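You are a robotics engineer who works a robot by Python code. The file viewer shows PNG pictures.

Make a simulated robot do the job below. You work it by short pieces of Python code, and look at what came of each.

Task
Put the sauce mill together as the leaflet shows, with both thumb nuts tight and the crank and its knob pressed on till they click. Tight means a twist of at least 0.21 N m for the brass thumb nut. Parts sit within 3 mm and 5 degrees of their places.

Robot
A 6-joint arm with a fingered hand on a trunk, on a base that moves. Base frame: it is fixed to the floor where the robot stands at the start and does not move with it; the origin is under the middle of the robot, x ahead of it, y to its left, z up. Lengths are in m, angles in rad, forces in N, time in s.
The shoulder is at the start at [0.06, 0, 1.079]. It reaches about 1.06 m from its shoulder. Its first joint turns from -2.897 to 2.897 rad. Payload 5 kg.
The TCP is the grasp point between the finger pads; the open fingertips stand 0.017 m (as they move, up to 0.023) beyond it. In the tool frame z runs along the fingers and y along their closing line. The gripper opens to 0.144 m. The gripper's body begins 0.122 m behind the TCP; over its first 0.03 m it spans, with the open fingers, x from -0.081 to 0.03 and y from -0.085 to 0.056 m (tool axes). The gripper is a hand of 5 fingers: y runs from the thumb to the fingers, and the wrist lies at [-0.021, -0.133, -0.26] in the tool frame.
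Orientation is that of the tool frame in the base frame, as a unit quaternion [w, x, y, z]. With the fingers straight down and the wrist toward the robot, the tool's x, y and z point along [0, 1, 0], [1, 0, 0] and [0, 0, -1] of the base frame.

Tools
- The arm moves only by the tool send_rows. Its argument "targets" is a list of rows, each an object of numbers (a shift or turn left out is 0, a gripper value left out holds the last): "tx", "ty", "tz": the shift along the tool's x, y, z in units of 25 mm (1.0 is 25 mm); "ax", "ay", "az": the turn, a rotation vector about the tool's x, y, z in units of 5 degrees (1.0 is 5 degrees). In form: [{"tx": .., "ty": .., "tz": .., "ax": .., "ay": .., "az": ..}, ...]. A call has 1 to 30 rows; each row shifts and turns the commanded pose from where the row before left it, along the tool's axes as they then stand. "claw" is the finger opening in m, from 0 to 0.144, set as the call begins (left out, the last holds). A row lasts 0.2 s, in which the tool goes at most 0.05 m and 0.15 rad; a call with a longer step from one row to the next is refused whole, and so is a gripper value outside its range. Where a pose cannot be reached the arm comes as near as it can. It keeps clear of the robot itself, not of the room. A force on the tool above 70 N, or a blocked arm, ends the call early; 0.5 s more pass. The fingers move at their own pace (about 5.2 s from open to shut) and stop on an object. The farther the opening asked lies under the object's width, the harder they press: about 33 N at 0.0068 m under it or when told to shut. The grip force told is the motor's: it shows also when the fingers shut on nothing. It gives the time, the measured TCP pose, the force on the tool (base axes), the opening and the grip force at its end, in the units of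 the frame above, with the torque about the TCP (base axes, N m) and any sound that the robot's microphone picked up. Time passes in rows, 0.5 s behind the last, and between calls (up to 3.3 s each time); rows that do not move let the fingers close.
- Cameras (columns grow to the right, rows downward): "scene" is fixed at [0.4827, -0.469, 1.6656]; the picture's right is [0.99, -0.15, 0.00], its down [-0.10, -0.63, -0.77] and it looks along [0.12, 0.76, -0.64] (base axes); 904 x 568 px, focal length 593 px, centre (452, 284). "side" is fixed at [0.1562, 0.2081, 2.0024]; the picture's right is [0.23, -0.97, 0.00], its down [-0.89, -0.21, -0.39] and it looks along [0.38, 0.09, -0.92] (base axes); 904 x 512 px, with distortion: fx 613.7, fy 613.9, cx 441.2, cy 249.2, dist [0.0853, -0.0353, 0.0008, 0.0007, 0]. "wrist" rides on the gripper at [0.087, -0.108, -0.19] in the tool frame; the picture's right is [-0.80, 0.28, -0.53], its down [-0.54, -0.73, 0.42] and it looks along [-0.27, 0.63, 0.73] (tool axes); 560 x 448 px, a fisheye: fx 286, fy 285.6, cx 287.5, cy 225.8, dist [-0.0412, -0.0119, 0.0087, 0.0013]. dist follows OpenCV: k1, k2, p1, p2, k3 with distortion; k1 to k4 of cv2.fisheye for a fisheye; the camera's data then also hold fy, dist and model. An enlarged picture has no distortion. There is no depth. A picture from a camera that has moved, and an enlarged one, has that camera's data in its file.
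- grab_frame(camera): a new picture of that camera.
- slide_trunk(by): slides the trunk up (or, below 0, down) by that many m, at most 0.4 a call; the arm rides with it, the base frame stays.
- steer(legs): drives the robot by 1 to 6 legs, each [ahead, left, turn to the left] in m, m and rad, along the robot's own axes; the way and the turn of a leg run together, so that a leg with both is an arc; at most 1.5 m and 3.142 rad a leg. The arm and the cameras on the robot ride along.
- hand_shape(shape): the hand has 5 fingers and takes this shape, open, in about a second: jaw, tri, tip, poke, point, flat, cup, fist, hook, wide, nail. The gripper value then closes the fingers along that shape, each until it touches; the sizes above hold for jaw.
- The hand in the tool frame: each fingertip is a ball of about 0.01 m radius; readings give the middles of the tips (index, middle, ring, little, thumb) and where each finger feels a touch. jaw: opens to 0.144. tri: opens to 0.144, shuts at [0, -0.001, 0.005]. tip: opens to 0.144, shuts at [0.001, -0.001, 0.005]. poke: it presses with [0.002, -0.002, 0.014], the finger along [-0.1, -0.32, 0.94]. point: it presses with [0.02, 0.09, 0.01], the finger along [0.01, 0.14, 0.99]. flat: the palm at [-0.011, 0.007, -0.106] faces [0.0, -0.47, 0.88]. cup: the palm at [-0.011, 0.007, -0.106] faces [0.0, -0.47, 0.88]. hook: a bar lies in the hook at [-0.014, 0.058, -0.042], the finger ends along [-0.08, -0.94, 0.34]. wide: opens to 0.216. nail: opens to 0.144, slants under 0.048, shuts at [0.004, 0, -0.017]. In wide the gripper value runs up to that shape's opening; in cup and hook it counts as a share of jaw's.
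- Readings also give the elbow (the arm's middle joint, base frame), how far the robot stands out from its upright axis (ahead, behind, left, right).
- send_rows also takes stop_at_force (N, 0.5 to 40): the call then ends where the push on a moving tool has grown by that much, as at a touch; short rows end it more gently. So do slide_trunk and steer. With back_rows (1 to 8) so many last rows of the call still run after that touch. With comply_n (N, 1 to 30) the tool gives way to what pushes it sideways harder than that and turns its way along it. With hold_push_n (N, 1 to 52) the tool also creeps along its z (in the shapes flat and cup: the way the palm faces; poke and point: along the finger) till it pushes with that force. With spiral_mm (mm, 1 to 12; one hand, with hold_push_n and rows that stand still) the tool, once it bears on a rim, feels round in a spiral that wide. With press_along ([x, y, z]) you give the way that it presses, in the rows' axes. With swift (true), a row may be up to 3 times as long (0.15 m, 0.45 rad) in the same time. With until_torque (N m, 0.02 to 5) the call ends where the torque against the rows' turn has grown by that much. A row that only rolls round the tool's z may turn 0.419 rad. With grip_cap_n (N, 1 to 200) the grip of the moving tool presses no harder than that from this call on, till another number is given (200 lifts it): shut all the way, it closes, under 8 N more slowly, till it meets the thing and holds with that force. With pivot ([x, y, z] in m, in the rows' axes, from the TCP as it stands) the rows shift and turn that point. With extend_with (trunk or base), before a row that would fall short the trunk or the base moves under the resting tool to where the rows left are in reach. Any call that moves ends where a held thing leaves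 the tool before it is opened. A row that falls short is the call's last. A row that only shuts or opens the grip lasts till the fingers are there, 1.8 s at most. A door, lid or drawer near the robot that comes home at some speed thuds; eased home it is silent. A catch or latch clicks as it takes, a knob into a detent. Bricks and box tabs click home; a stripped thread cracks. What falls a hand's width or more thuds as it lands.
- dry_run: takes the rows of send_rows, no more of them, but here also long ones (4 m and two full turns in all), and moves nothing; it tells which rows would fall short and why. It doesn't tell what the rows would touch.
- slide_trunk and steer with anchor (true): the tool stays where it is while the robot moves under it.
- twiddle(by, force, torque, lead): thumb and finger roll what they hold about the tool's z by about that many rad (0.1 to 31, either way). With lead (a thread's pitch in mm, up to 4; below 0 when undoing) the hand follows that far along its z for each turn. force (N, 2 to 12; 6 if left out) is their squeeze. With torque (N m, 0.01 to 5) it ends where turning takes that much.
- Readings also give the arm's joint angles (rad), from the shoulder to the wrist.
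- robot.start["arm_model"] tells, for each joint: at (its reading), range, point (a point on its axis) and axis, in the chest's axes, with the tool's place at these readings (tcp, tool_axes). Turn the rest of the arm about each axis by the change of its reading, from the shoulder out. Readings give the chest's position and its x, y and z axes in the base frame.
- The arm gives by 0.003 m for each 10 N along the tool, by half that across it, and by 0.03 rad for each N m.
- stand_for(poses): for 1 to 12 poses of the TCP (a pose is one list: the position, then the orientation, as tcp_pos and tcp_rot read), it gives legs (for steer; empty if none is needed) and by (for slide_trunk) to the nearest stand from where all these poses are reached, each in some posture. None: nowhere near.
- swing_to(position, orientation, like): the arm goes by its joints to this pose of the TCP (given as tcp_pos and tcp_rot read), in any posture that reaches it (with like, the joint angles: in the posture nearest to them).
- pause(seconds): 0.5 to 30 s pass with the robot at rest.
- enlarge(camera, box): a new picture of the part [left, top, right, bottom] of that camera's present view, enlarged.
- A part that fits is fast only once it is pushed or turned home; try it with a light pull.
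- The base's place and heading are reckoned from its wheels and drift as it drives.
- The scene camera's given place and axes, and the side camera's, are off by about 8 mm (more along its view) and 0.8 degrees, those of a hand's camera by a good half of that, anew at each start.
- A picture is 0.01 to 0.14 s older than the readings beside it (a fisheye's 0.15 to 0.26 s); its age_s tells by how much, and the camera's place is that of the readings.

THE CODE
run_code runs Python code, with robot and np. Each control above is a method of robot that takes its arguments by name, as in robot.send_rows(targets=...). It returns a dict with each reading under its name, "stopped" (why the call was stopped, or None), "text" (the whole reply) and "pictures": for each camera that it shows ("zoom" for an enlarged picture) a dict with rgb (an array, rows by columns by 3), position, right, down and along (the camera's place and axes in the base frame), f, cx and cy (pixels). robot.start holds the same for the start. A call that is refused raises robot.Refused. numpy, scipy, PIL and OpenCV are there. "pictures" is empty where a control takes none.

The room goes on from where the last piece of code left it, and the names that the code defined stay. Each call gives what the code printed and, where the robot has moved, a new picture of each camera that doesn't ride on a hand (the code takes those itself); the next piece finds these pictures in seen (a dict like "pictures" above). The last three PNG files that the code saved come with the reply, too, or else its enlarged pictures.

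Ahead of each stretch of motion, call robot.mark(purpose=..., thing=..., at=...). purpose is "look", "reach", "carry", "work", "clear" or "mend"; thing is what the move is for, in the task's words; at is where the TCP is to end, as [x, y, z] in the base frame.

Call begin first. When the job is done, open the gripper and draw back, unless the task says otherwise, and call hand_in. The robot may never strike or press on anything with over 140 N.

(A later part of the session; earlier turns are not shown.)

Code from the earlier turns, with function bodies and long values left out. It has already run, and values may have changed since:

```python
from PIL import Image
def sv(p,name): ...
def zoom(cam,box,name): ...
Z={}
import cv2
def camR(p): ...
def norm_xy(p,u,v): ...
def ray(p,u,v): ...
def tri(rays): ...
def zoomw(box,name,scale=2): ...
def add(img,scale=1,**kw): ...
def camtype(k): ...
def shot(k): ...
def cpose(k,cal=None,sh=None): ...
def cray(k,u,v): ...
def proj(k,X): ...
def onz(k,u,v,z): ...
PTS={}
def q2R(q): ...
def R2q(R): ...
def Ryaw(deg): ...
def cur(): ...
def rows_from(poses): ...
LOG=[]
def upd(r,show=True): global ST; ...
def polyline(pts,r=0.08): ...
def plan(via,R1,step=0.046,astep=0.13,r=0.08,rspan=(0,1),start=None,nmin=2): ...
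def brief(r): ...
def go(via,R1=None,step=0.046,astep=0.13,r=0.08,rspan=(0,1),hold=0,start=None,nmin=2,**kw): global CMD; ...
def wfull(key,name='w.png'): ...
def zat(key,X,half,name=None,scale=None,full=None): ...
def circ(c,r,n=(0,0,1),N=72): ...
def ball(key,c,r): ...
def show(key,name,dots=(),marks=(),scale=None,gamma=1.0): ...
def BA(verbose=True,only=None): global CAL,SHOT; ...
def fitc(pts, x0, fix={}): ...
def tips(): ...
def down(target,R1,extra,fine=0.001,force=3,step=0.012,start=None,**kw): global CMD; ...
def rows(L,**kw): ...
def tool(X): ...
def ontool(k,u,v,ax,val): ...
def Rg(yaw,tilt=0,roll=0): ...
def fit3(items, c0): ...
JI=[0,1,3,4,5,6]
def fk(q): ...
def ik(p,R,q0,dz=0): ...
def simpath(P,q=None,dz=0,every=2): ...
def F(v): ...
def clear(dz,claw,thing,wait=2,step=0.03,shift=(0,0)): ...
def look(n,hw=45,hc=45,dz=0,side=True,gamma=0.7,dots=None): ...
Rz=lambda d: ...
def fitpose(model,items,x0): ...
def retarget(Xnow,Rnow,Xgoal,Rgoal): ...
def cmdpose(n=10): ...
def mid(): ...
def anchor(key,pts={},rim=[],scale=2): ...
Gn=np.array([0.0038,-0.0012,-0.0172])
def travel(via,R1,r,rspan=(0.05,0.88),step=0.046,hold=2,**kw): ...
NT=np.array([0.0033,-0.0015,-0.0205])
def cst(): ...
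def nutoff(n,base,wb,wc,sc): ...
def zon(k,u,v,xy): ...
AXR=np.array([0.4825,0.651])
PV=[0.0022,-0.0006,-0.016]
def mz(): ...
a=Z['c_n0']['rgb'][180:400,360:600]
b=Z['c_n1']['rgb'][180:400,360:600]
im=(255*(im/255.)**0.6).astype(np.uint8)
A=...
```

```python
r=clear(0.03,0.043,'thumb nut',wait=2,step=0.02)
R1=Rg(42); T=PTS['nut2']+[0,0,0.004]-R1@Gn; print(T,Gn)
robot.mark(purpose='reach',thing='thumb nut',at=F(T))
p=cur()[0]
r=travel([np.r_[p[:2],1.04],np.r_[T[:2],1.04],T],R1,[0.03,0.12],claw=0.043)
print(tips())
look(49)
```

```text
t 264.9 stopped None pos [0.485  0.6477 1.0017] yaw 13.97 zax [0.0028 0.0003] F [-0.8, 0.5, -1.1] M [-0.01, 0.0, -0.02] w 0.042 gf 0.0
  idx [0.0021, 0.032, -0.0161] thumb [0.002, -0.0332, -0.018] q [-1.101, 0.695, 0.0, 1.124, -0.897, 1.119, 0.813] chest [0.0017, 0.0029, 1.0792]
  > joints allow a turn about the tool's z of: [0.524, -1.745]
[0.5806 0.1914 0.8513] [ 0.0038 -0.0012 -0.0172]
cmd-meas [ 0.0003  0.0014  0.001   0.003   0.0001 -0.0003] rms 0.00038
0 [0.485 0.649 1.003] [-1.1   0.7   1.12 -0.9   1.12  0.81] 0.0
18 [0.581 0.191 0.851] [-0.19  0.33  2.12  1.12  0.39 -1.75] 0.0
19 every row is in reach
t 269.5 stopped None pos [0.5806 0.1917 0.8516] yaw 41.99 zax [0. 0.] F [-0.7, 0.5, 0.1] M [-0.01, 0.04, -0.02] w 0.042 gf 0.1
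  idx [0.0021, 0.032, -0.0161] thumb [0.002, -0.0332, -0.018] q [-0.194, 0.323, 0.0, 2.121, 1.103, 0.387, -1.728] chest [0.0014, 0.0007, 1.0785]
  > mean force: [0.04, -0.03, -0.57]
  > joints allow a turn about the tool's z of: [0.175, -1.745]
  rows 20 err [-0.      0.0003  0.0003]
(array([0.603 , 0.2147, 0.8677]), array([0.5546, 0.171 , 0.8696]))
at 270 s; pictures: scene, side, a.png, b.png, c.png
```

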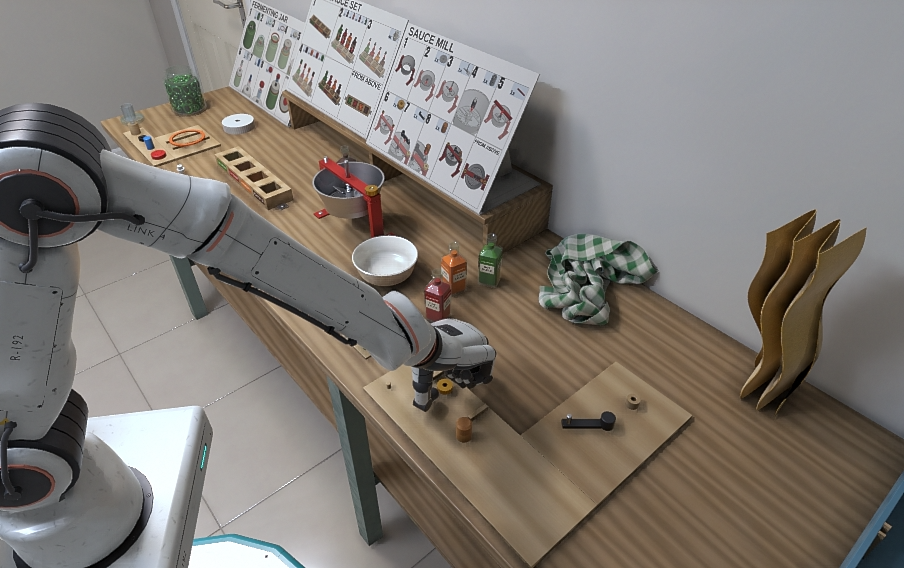

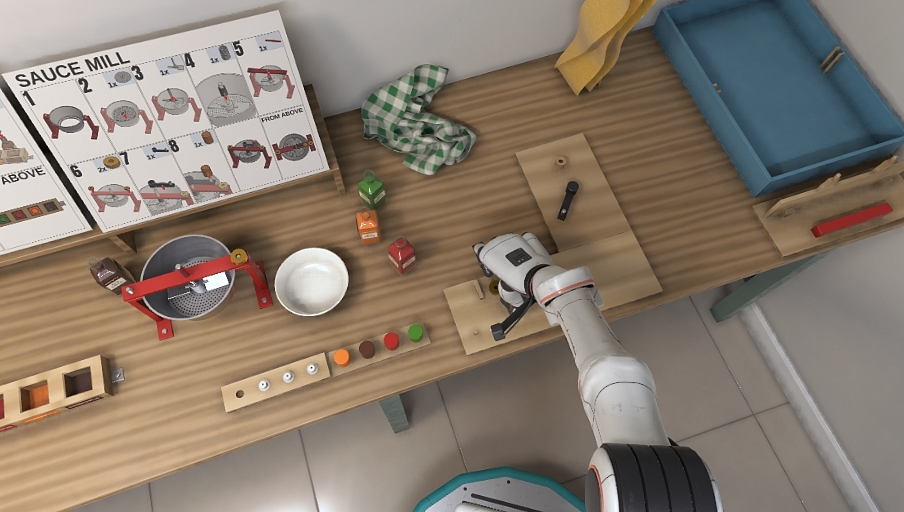

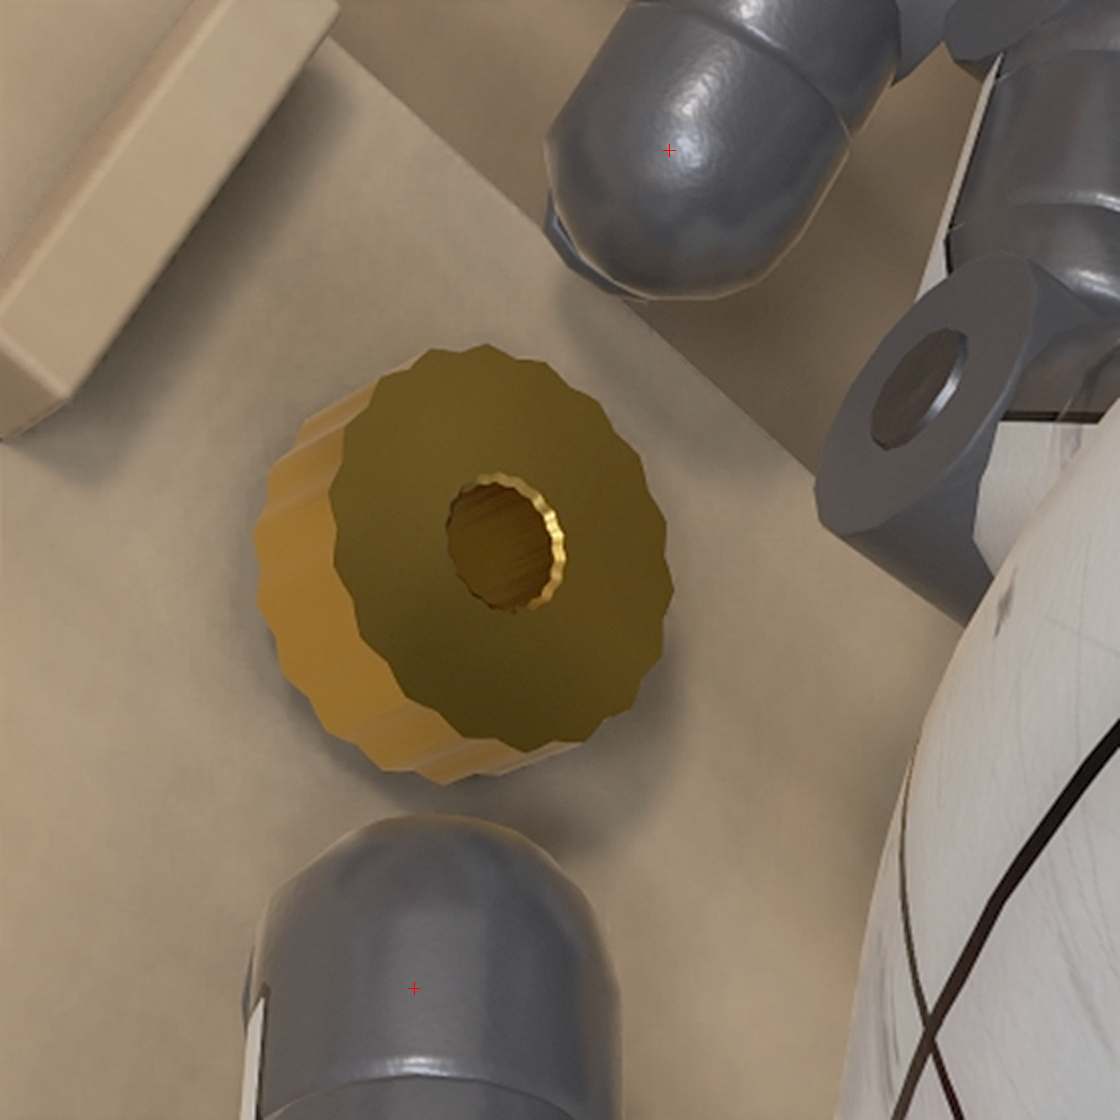

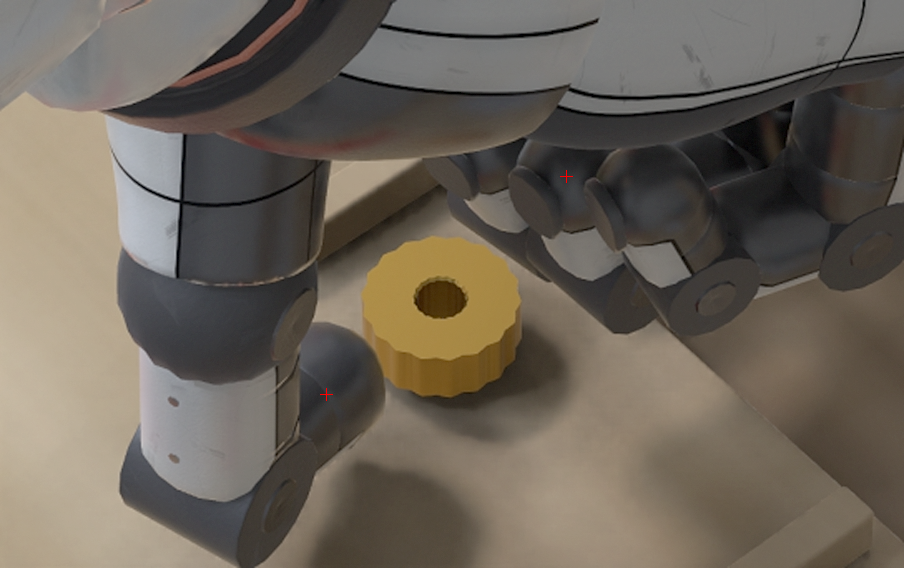

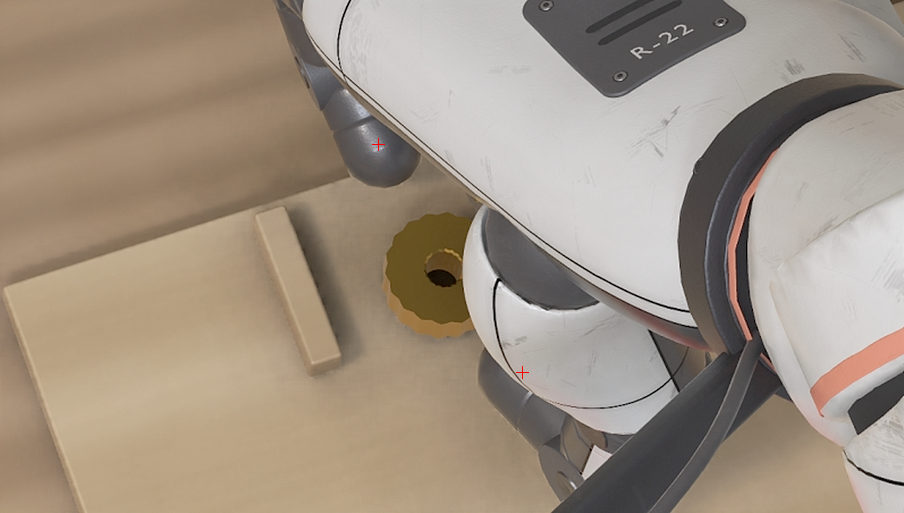

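```python
X,e=tri([cray('w49_a',506/2,543/2),cray('c_t49',441,298),cray('s_t49',445,268)]); print(X,e,tool(X))
X2=onz('w49_a',506/2,543/2,0.8645); print(X2,tool(X2))
print(NT)
# what the arm can do at the left stud
for dz in (0,0.1):
    for y in (62,55,48,40,32,25,20):
        R1=Rg(y); T=np.r_[PTS['studL'][:2],0.973]-R1@np.array([.003,-.001,0])
        q,e=ik(T,R1,[-1.1,0.9,0,0.8,-0.6,1,0.4],dz); print(dz,y,q[JI].round(2),round(e,4))
```

```text
[0.5775 0.1933 0.8646] [np.float64(0.0001311203474366106), np.float64(9.956151369498301e-05), np.float64(8.130780659238209e-05)] [ 0.0033 -0.0013 -0.013 ]
[0.5777 0.1933 0.8645] [ 0.0031 -0.0011 -0.0129]
[ 0.0033 -0.0015 -0.0205]
0 62 [-1.18  1.05  0.59 -0.35  1.01 -0.14] 0.0
0 55 [-1.2   1.05  0.59 -0.46  1.03  0.04] 0.0
0 48 [-1.22  1.07  0.56 -0.58  1.09  0.2 ] 0.0
0 40 [-1.25  1.11  0.47 -0.71  1.2   0.33] 0.0
0 32 [-1.27  1.26  0.21 -0.84  1.41  0.37] 0.0007
0 25 [-1.29  1.26  0.21 -0.92  1.46  0.49] 0.0059
0 20 [-1.3   1.27  0.21 -0.97  1.49  0.57] 0.0102
0.1 62 [-1.18  1.1   0.75 -0.29  0.76 -0.04] 0.0
0.1 55 [-1.2   1.1   0.75 -0.44  0.79  0.17] 0.0
0.1 48 [-1.22  1.11  0.73 -0.57  0.85  0.36] 0.0
0.1 40 [-1.25  1.14  0.67 -0.7   0.95  0.52] 0.0
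0.1 32 [-1.27  1.19  0.57 -0.81  1.09  0.63] 0.0
0.1 25 [-1.29  1.29  0.39 -0.89  1.26  0.67] 0.0
0.1 20 [-1.3   1.39  0.21 -0.95  1.4   0.67] 0.0026
at 270 s; pictures: none, as the robot has not moved
```

```python
for y in (90,80,70,65,36,34):
    R1=Rg(y); T=np.r_[PTS['studL'][:2],0.973]-R1@np.array([.003,-.001,0])
    q,e=ik(T,R1,[-1.1,0.9,0,0.8,-0.6,1,0.4],0); q2,e2=ik(T+[0,0,.06],R1,q,0); print(y,q[JI].round(2),round(e,4),q2[JI].round(2),round(e2,4))
p,R=cur(); T=X-R@NT; robot.mark(purpose='reach',thing='thumb nut',at=F(T))
r=go([T],R,step=0.004,start=cst(),hold=6,claw=0.0,grip_cap_n=10)
look(50,side=False)
```

```text
90 [-1.1   1.26  0.21 -0.04  1.27 -0.89] 0.0053 [-1.1   1.19  0.21 -0.07  1.32 -0.88] 0.0132
80 [-1.12  1.16  0.38 -0.12  1.15 -0.64] 0.0 [-1.13  1.18  0.21 -0.18  1.3  -0.66] 0.0065
70 [-1.15  1.07  0.54 -0.22  1.03 -0.36] 0.0 [-1.15  1.18  0.21 -0.32  1.3  -0.44] 0.0021
65 [-1.17  1.06  0.58 -0.3   1.01 -0.22] 0.0 [-1.17  1.18  0.21 -0.39  1.31 -0.33] 0.0008
36 [-1.26  1.16  0.38 -0.77  1.28  0.37] 0.0 [-1.26  1.18  0.21 -0.8   1.43  0.26] 0.0064
34 [-1.27  1.2   0.31 -0.8   1.34  0.38] 0.0 [-1.26  1.18  0.21 -0.82  1.44  0.29] 0.0076
cmd-meas [ 0.0001 -0.0006  0.001   0.0003  0.0002 -0.0003] rms 0.0004
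t 271.8 stopped None pos [0.5818 0.1913 0.8454] yaw 41.99 zax [0. 0.] F [0.6, 0.9, 0.8] M [0.02, 0.04, -0.01] w 0.0202 gf 10.0
  idx [0.0041, 0.019, -0.0157] thumb [0.0039, -0.0235, -0.0173] q [-0.195, 0.34, 0.0, 2.121, 1.152, 0.38, -1.775] chest [0.0014, 0.0007, 1.0785]
  > mean force: [-0.21, -0.17, 0.14]
  > touch: [[0.004, 0.0118, -0.0167], -, -, -, [0.0035, -0.0153, -0.0175]]
  > joints allow a turn about the tool's z of: [0.349, -1.745]
  rows 10 err [ 0.001  -0.0005  0.0013]
at 272 s; pictures: scene, side, a.png, b.png
```

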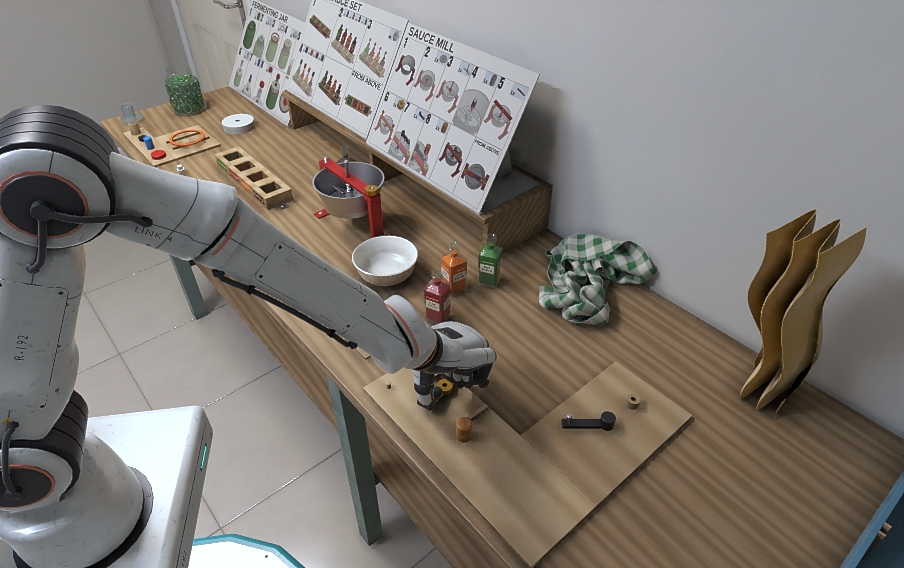

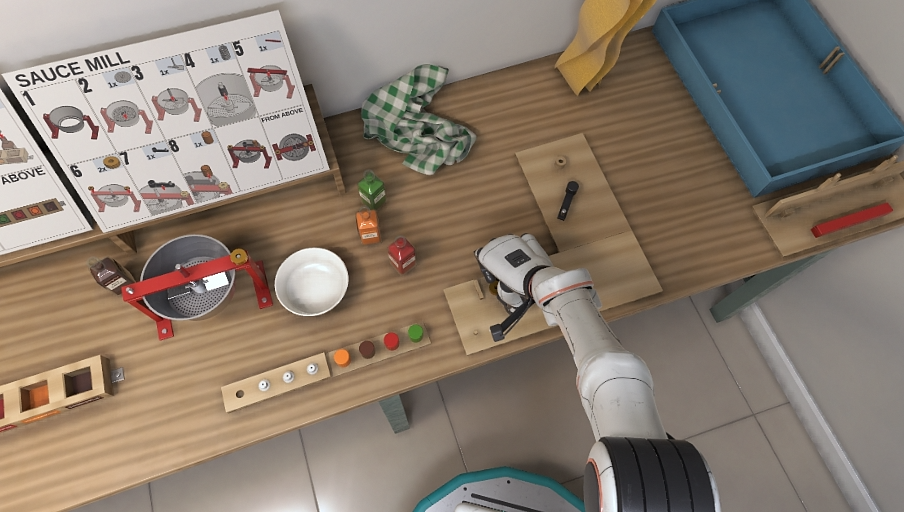

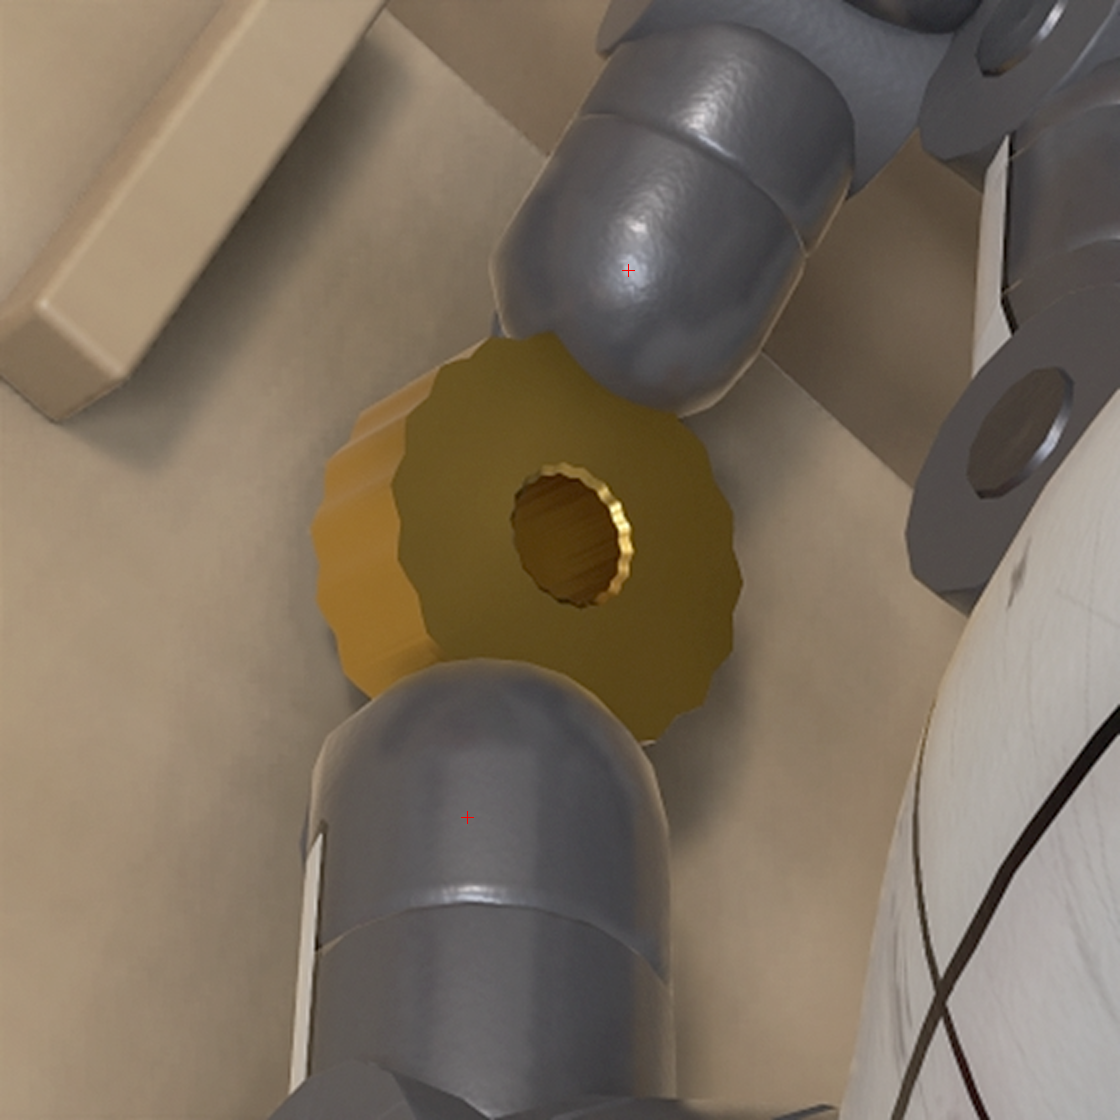

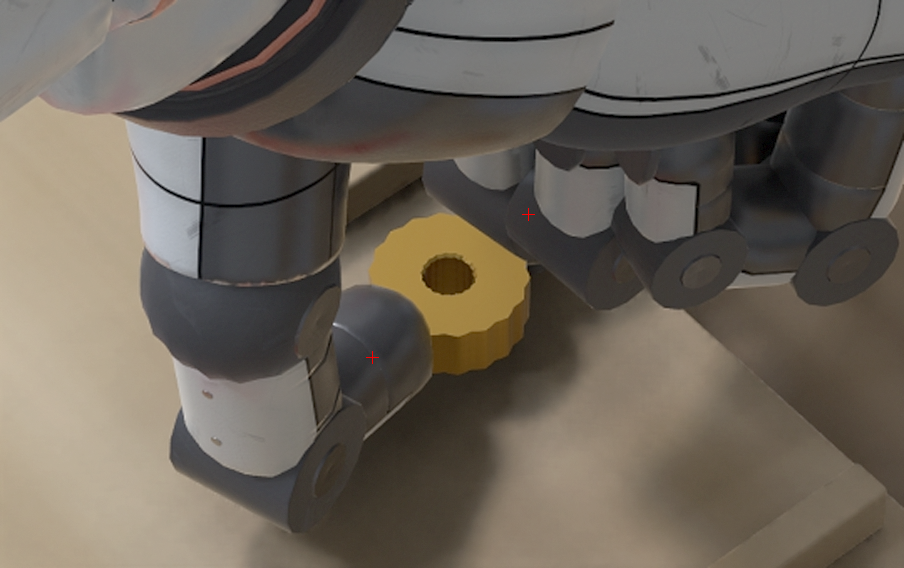

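```python
X,e=tri([cray('w50_a',572/2,535/2),cray('c_t50',449,274)]); print(X,e,tool(X)); NT2=tool(X)
R1=Rg(66); T=PTS['studL']+[0,0,0.024]-R1@NT2; print(T)
robot.mark(purpose='carry',thing='thumb nut',at=F(T))
r=upd(robot.slide_trunk(by=0.095),False); brief(r)
assert r['grip_force']>6 and r['grip_width']>0.018
p=cur()[0]
st=cmdpose(20)
via=[np.r_[p[:2],1.04],np.r_[T[:2],1.04],T]
P=plan(via,R1,r=[0.08,0.035],rspan=(0.05,0.88),start=st); simpath(P,dz=0.095,every=3)
d=robot.dry_run(targets=rows_from(P))['text'].splitlines()[0]; print(d); assert d.startswith('every')
r=go(via,R1,r=[0.08,0.035],rspan=(0.05,0.88),start=st,hold=2)
look(51)
```

```text
[0.5766 0.192  0.8652] [np.float64(0.0005412179077105892), np.float64(0.0005412179077106829)] [ 0.004  -0.0034 -0.0198]
[0.3884 0.813  0.9945]
t 273.6 stopped None pos [0.5807 0.1913 0.9384] yaw 41.99 zax [-0.0008 -0.0018] F [-0.3, 0.0, 0.4] M [-0.03, -0.01, 0.01] w 0.0201 gf 10.5
  idx [0.0042, 0.0189, -0.0152] thumb [0.0039, -0.0235, -0.0173] q [-0.195, 0.342, 0.0, 2.119, 1.155, 0.38, -1.778] chest [0.0001, 0.0005, 1.1739]
  > touch: [[0.0046, 0.0125, -0.0161], -, -, -, [0.003, -0.0149, -0.0177]]
cmd-meas [ 0.0006 -0.0005  0.0009 -0.0006 -0.0057 -0.0006] rms 0.00046
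0 [0.581 0.191 0.939] [-0.2   0.57  2.1   1.79  0.37 -2.44] 0.0
3 [0.58  0.194 0.992] [-0.2   0.44  2.12  1.44  0.36 -2.08] 0.0
6 [0.55  0.292 1.04 ] [-0.41  0.35  2.09  1.12  0.3  -1.6 ] 0.0
9 [0.51  0.419 1.04 ] [-0.66  0.43  1.97  0.86  0.22 -1.16] 0.0
12 [0.471 0.547 1.04 ] [-0.87  0.57  1.74  0.33  0.24 -0.55] 0.0
15 [0.431 0.674 1.04 ] [-1.03  0.77  1.39  0.02  0.39 -0.26] 0.0
18 [0.394 0.793 1.038] [-1.15  1.07  0.86 -0.16  0.66 -0.18] 0.0
21 [0.388 0.813 0.995] [-1.16  1.2   0.72 -0.18  0.66 -0.15] 0.0
every row is in reach
t 278.7 stopped None pos [0.3891 0.8156 0.9967] yaw 65.63 zax [-0.0066  0.0076] F [0.0, 0.1, -1.2] M [0.0, 0.0, 0.0] w 0.0194 gf 10.2
  idx [0.0039, 0.0188, -0.0158] thumb [0.0022, -0.0234, -0.0174] q [-1.162, 1.087, 0.0, 0.691, -0.222, 0.827, -0.195] chest [0.0012, 0.003, 1.1733]
  > mean force: [0.17, 0.17, -0.56]
  > touch: [[0.0041, 0.0106, -0.0162], -, -, -, [0.0022, -0.0161, -0.0176]]
  > joints allow a turn about the tool's z of: [0.524, -0.349]
  rows 23 err [0.0007 0.0026 0.0022]
at 279 s; pictures: scene, side, a.png, b.png, c.png
```

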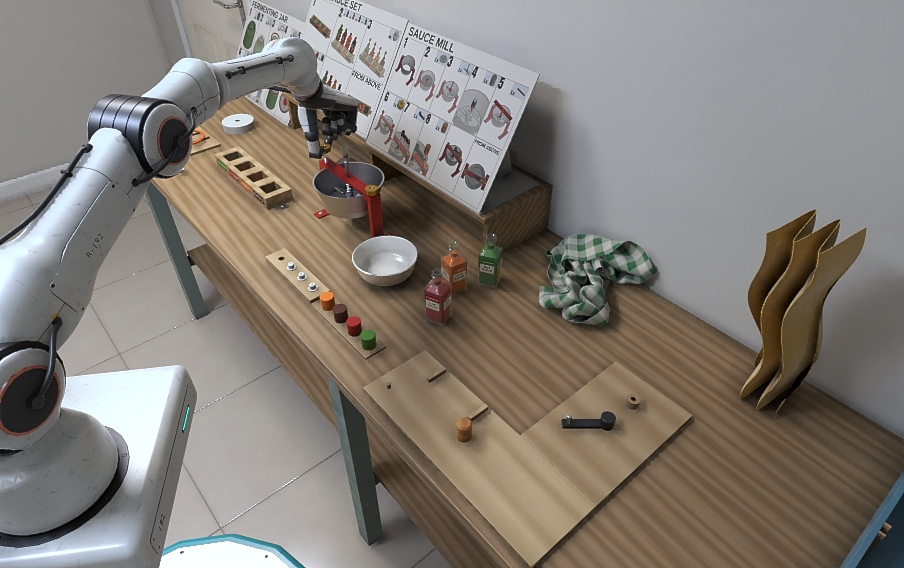

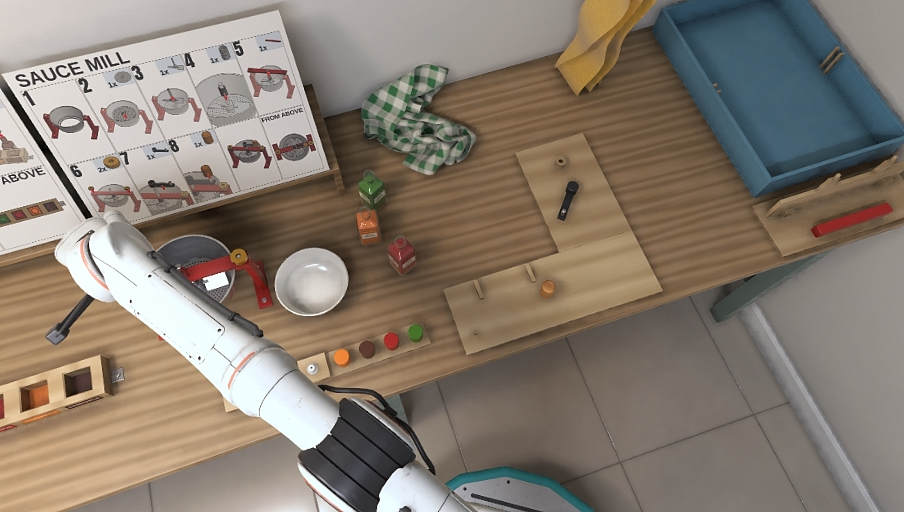

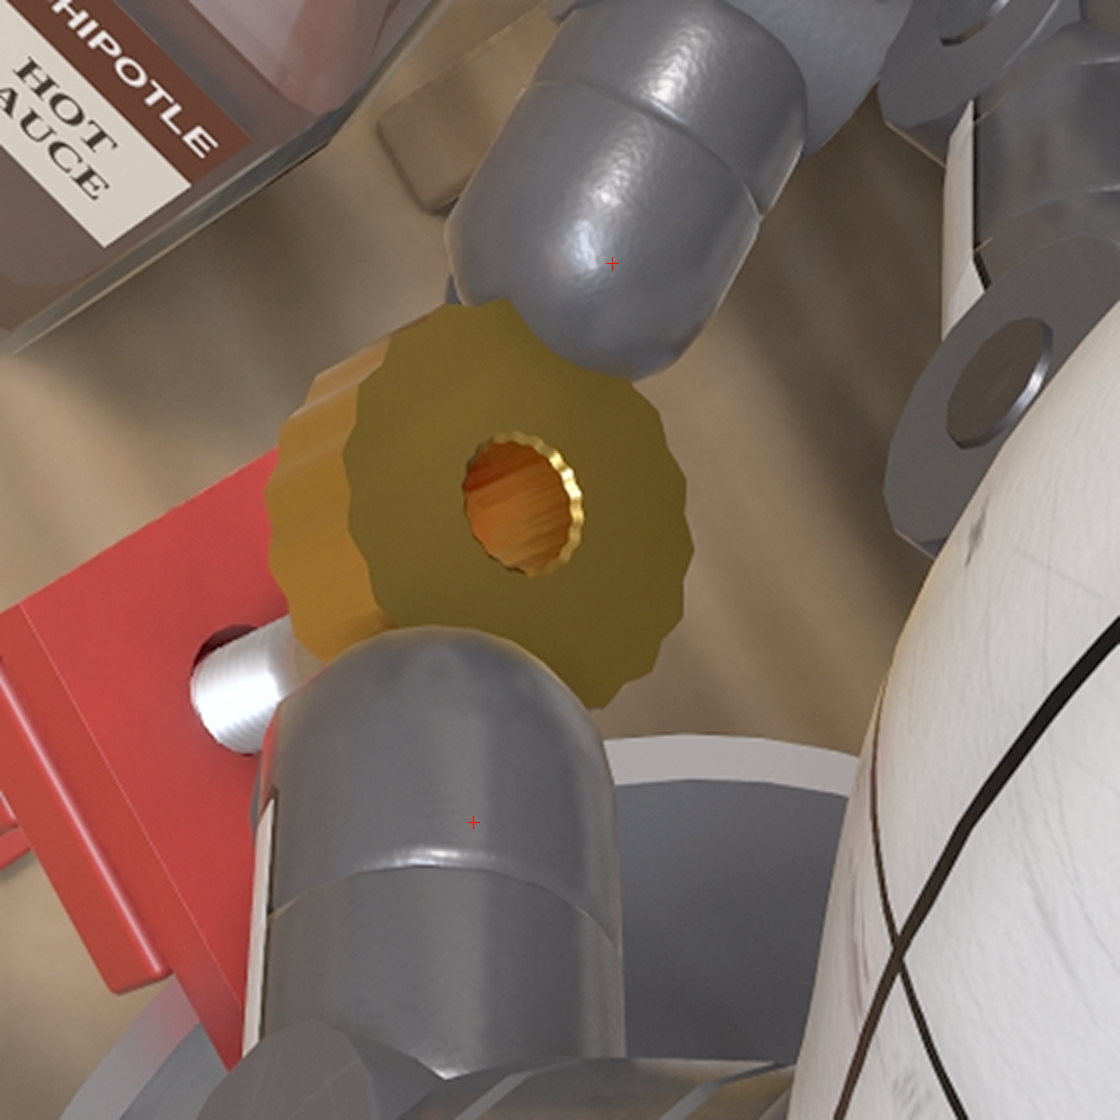

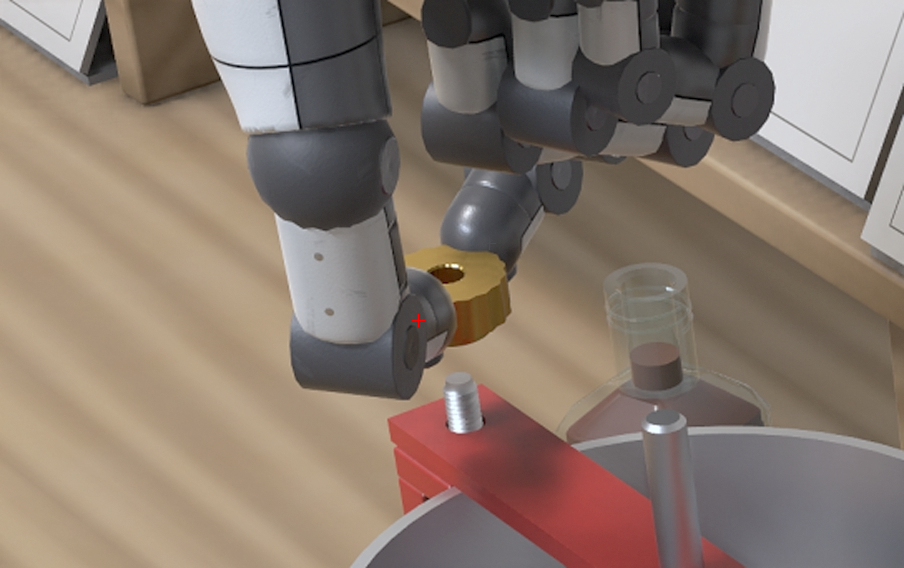

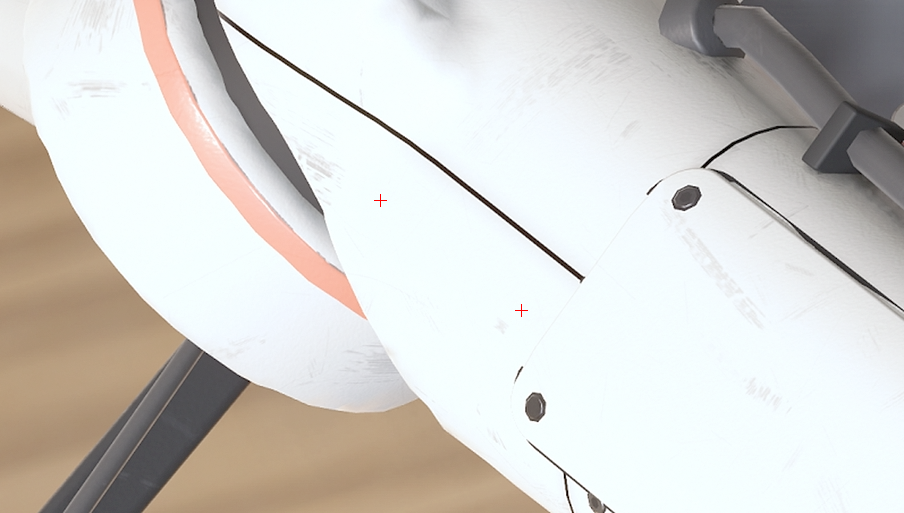

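```python
print(proj('c_t51',PTS['studL']),proj('c_t51',PTS['baseL']),proj('c_t51',PTS['shaft']))
X0=nutoff(51,'baseL',None,(524,504),(446,273))
X=nutoff(51,'baseL',(190,753),(524,504),(446,273))
show('w51_a','a.png',[circ(PTS['baseL'],.004),circ(X,.0137),circ(X-[0,0,.0105],.0137)],gamma=0.7)
zat('c_t51b',X-[0,0,.015],22); show('c_t51b','b.png',[circ(PTS['baseL'],.004),circ(PTS['studL'],.003),circ(X,.0137),circ(X-[0,0,.0105],.0137)],gamma=0.7)
st=cmdpose(20)
```

```text
[[458.7527 377.37  ]] [[465.5912 421.7637]] [[661.9589 418.103 ]]
nut top [0.3834 0.8157 1.0147] [0.0005 0.0005] rel base [0.     0.0042 0.0361] tool [ 0.0054 -0.0022 -0.0179]
shot [ 0.0008 -0.0002  0.0001  0.0011  0.0034 -0.0009] res [-0.1  0.3  0. ]
nut top [0.384  0.8157 1.0153] [0.0003 0.0003] rel base [0.0006 0.0042 0.0367] tool [ 0.0049 -0.0019 -0.0186]
cmd-meas [-0.0005 -0.0022  0.0006  0.0025 -0.0019 -0.0043] rms 0.00053
at 279 s; pictures: scene, side, a.png, b.png
```

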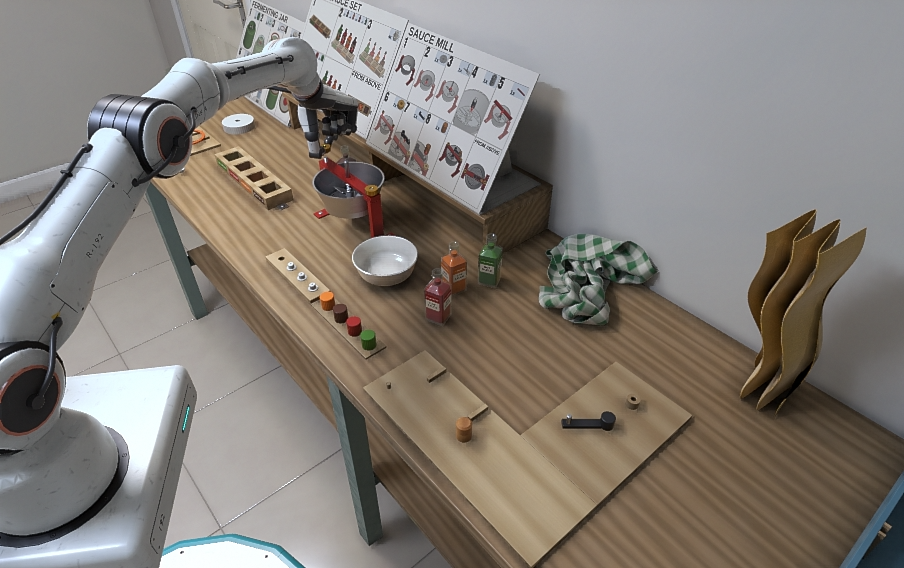

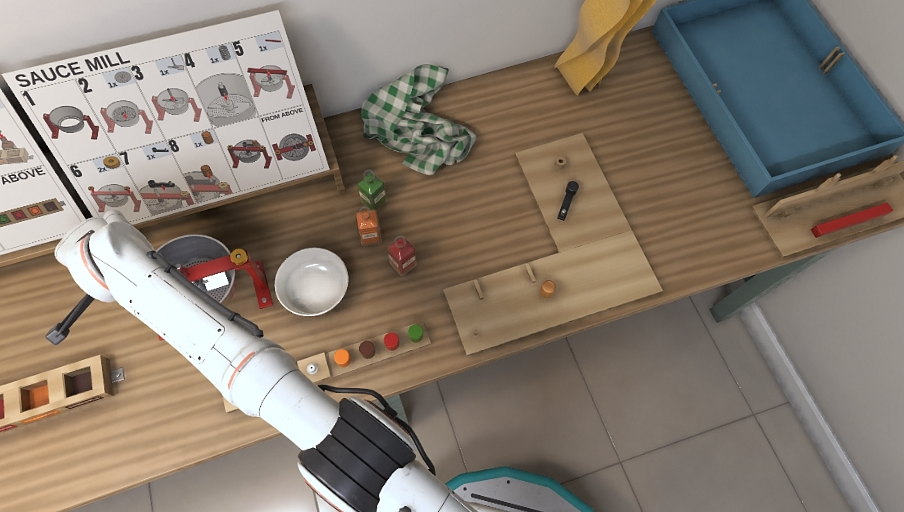

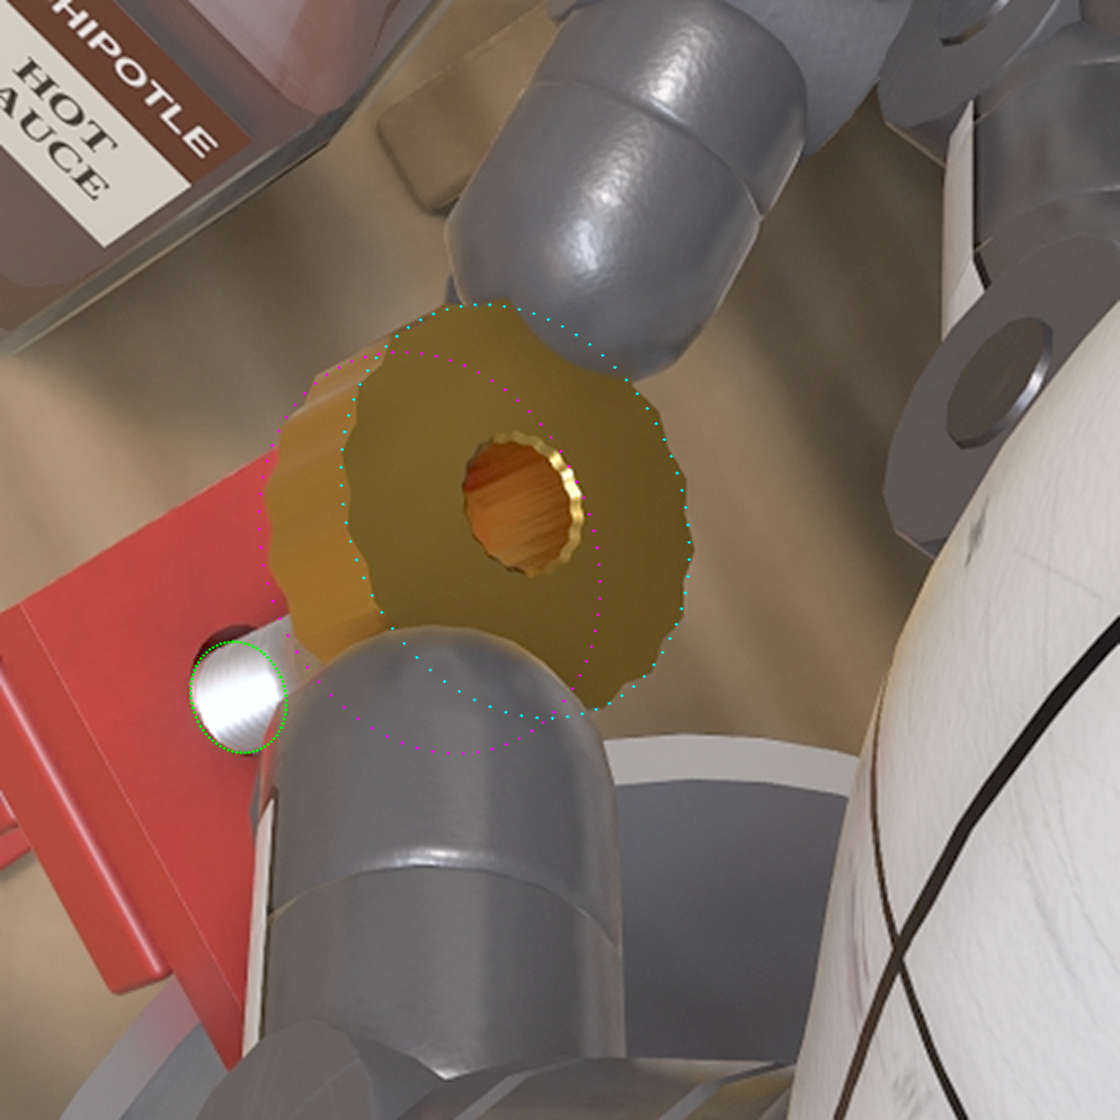

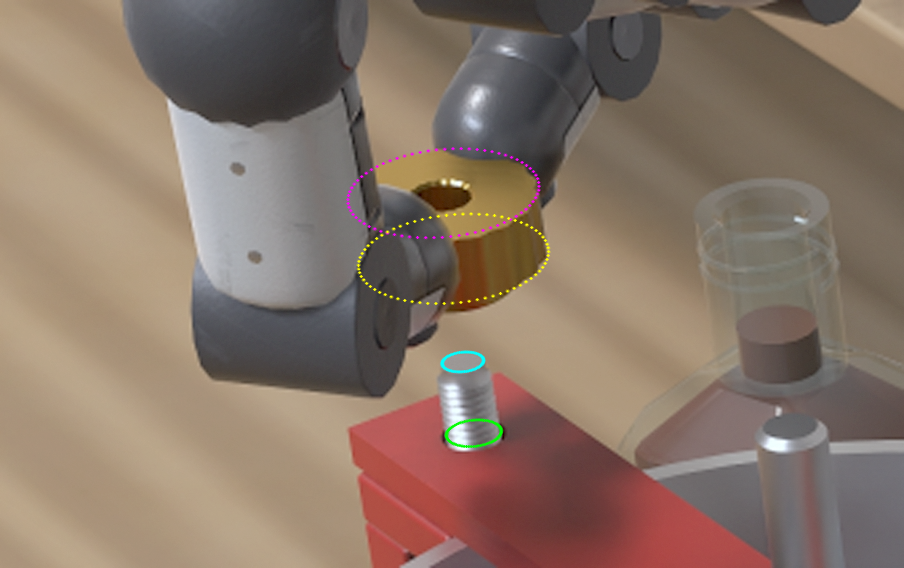

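```python
p,R=cur(); NT2=tool(X); R1=Rg(66)
T=np.r_[PTS['studL'][:2],1.0068]-R1@NT2
r=go([T],R1,step=0.004,start=st,hold=1)
look(52,hc=25,side=False,dz=-0.005)
```

```text
t 280.0 stopped None pos [0.3887 0.8109 0.9893] yaw 66.21 zax [ 0.0031 -0.0047] F [-0.1, 0.1, -0.9] M [-0.01, 0.02, 0.03] w 0.0194 gf 10.1
  idx [0.0039, 0.0188, -0.0158] thumb [0.0022, -0.0234, -0.0174] q [-1.162, 1.084, 0.0, 0.714, -0.222, 0.812, -0.201] chest [0.0012, 0.003, 1.1733]
  > touch: [[0.0037, 0.0108, -0.0154], -, -, -, [0.0032, -0.0161, -0.0172]]
  > joints allow a turn about the tool's z of: [0.698, -0.349]
  rows 5 err [ 0.0001 -0.0004  0.0011]
at 280 s; pictures: scene, side, a.png, b.png
```

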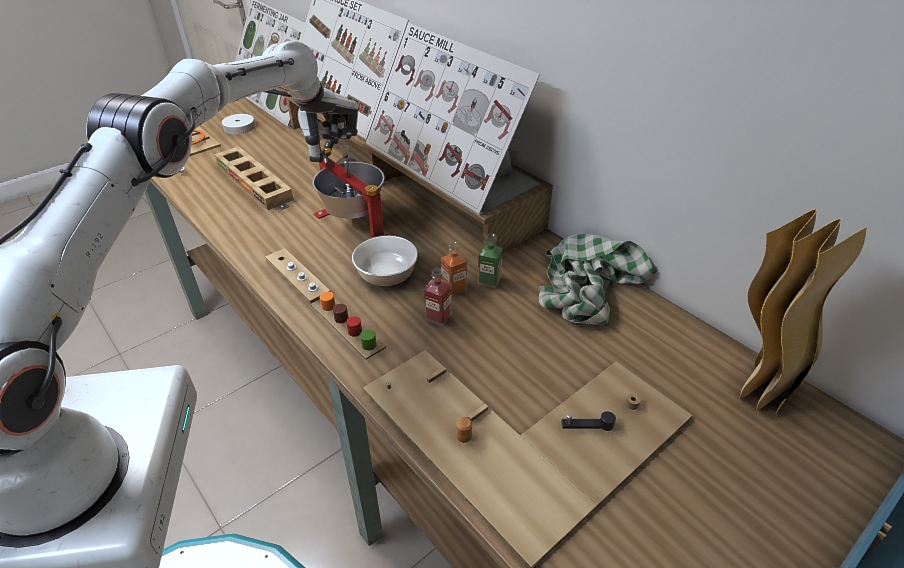

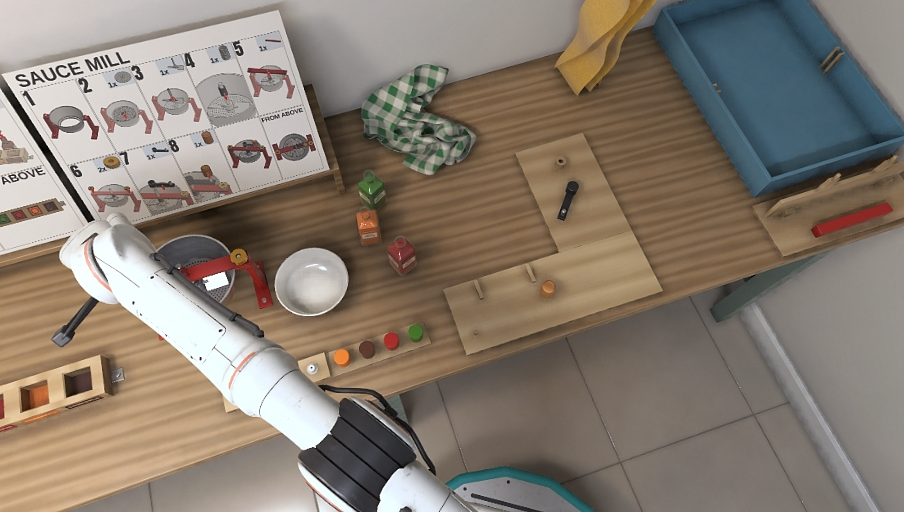

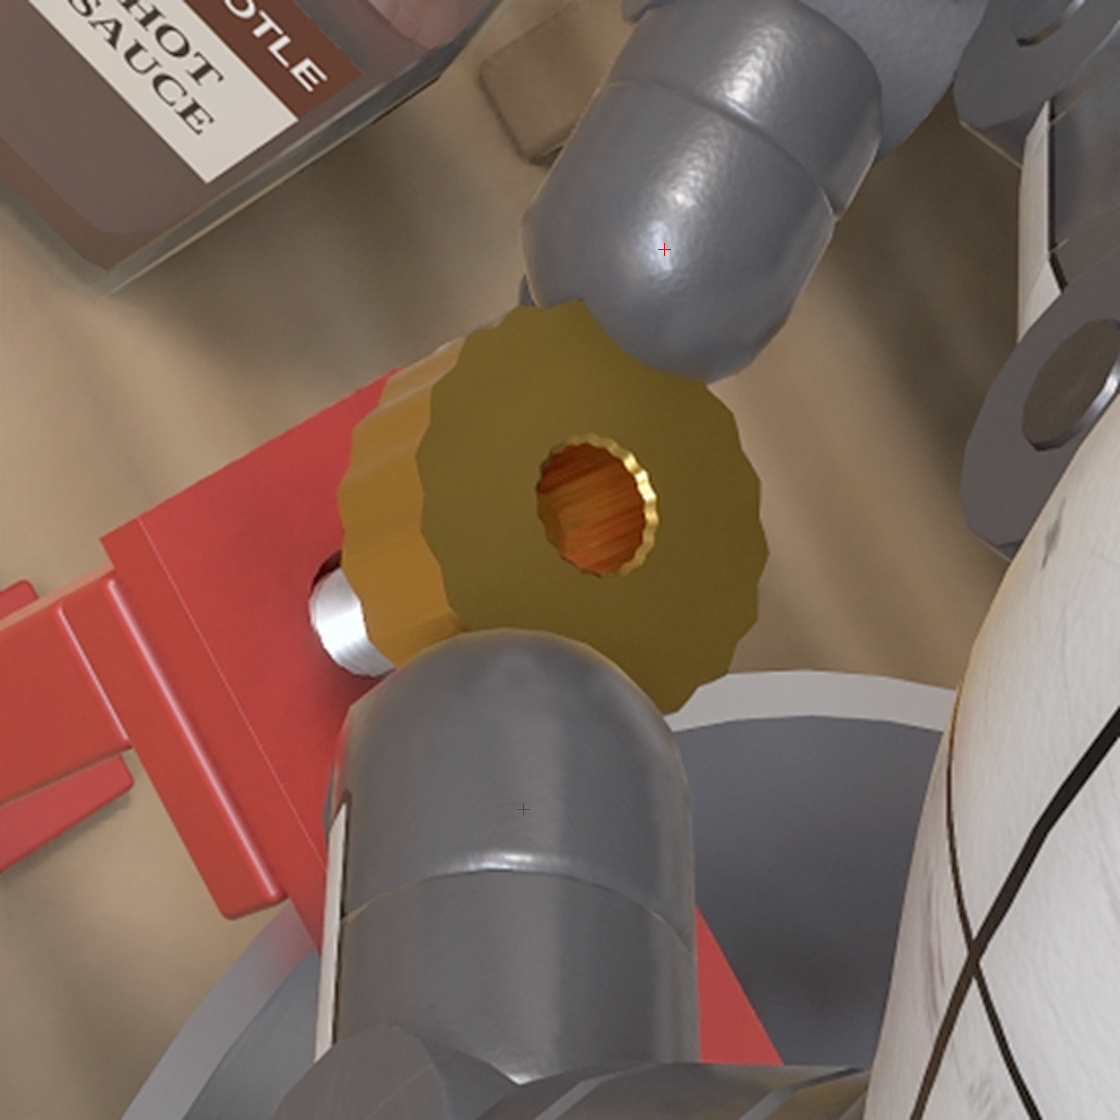

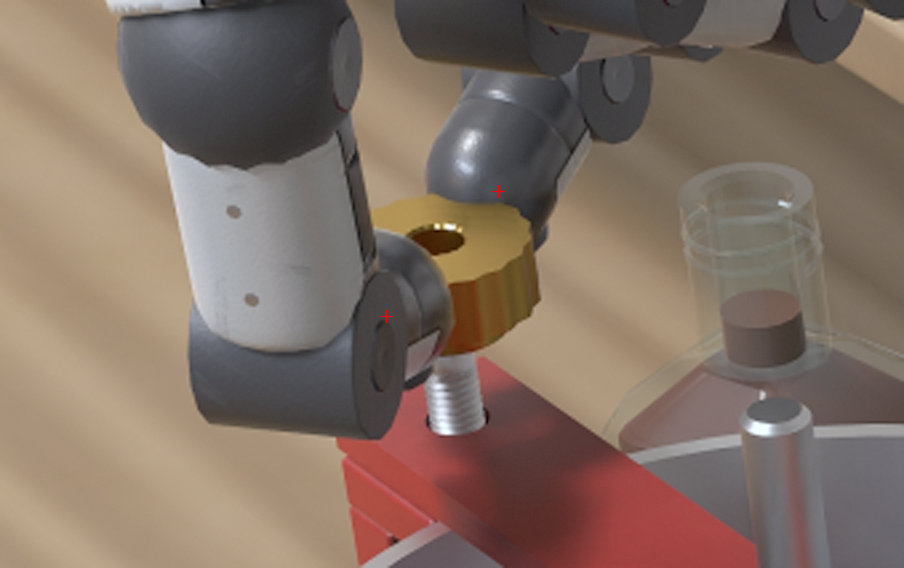

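```python
X=nutoff(52,'baseL',(309,675),(598,506),(434,240))
off=X[:2]-PTS['studL'][:2]; print(off)
st=cst()
if np.linalg.norm(off)<0.0012:
    p,R=cur()
    T=np.r_[st[0][:2]-off*0.8,p[2]-0.007]
    r=down(T,R,0.007,fine=0.001,force=3,step=0.003,start=st)
    look(53,hc=25,side=False,dz=-0.005)
```

```text
shot [ 0.0002 -0.001   0.0002  0.0044  0.0011 -0.0001] res [-0.4  0.1 -0.2]
nut top [0.3841 0.8118 1.0075] [0.0004 0.0004] rel base [0.0007 0.0003 0.0289] tool [ 0.0045 -0.0011 -0.0183]
[0.0007 0.0003]
cmd-meas [-0.      0.0005 -0.001  -0.0034  0.0022  0.0017] rms 0.00052
t 282.5 stopped stopped in row 9: the force on the tool changed by as much as was asked; the commanded pose now lies on the row's line, as far along as the tool got pos [0.3869 0.8106 0.9779] yaw 66.21 zax [ 0.0031 -0.0047] F [1.8, 1.7, 0.3] M [-0.04, 0.0, -0.02] w 0.0194 gf 9.8
  idx [0.0039, 0.0188, -0.0158] thumb [0.0037, -0.0242, -0.0182] q [-1.164, 1.084, 0.0, 0.737, -0.215, 0.787, -0.192] chest [0.0013, 0.0032, 1.1732]
  > touch: [[0.0041, 0.0117, -0.0147], -, -, -, [0.0046, -0.015, -0.0166]]
  > joints allow a turn about the tool's z of: [0.698, -0.349]
  > stopped in row 9: the force on the tool changed by as much as was asked; the commanded pose now lies on the row's line, as far along as the tool got
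  rows 9 rel target [-0.0012 -0.0006 -0.0044] tips [0.3909 0.8295 0.9936] [0.3737 0.79   0.9962]
at 282 s; pictures: scene, side, a.png, b.png
```

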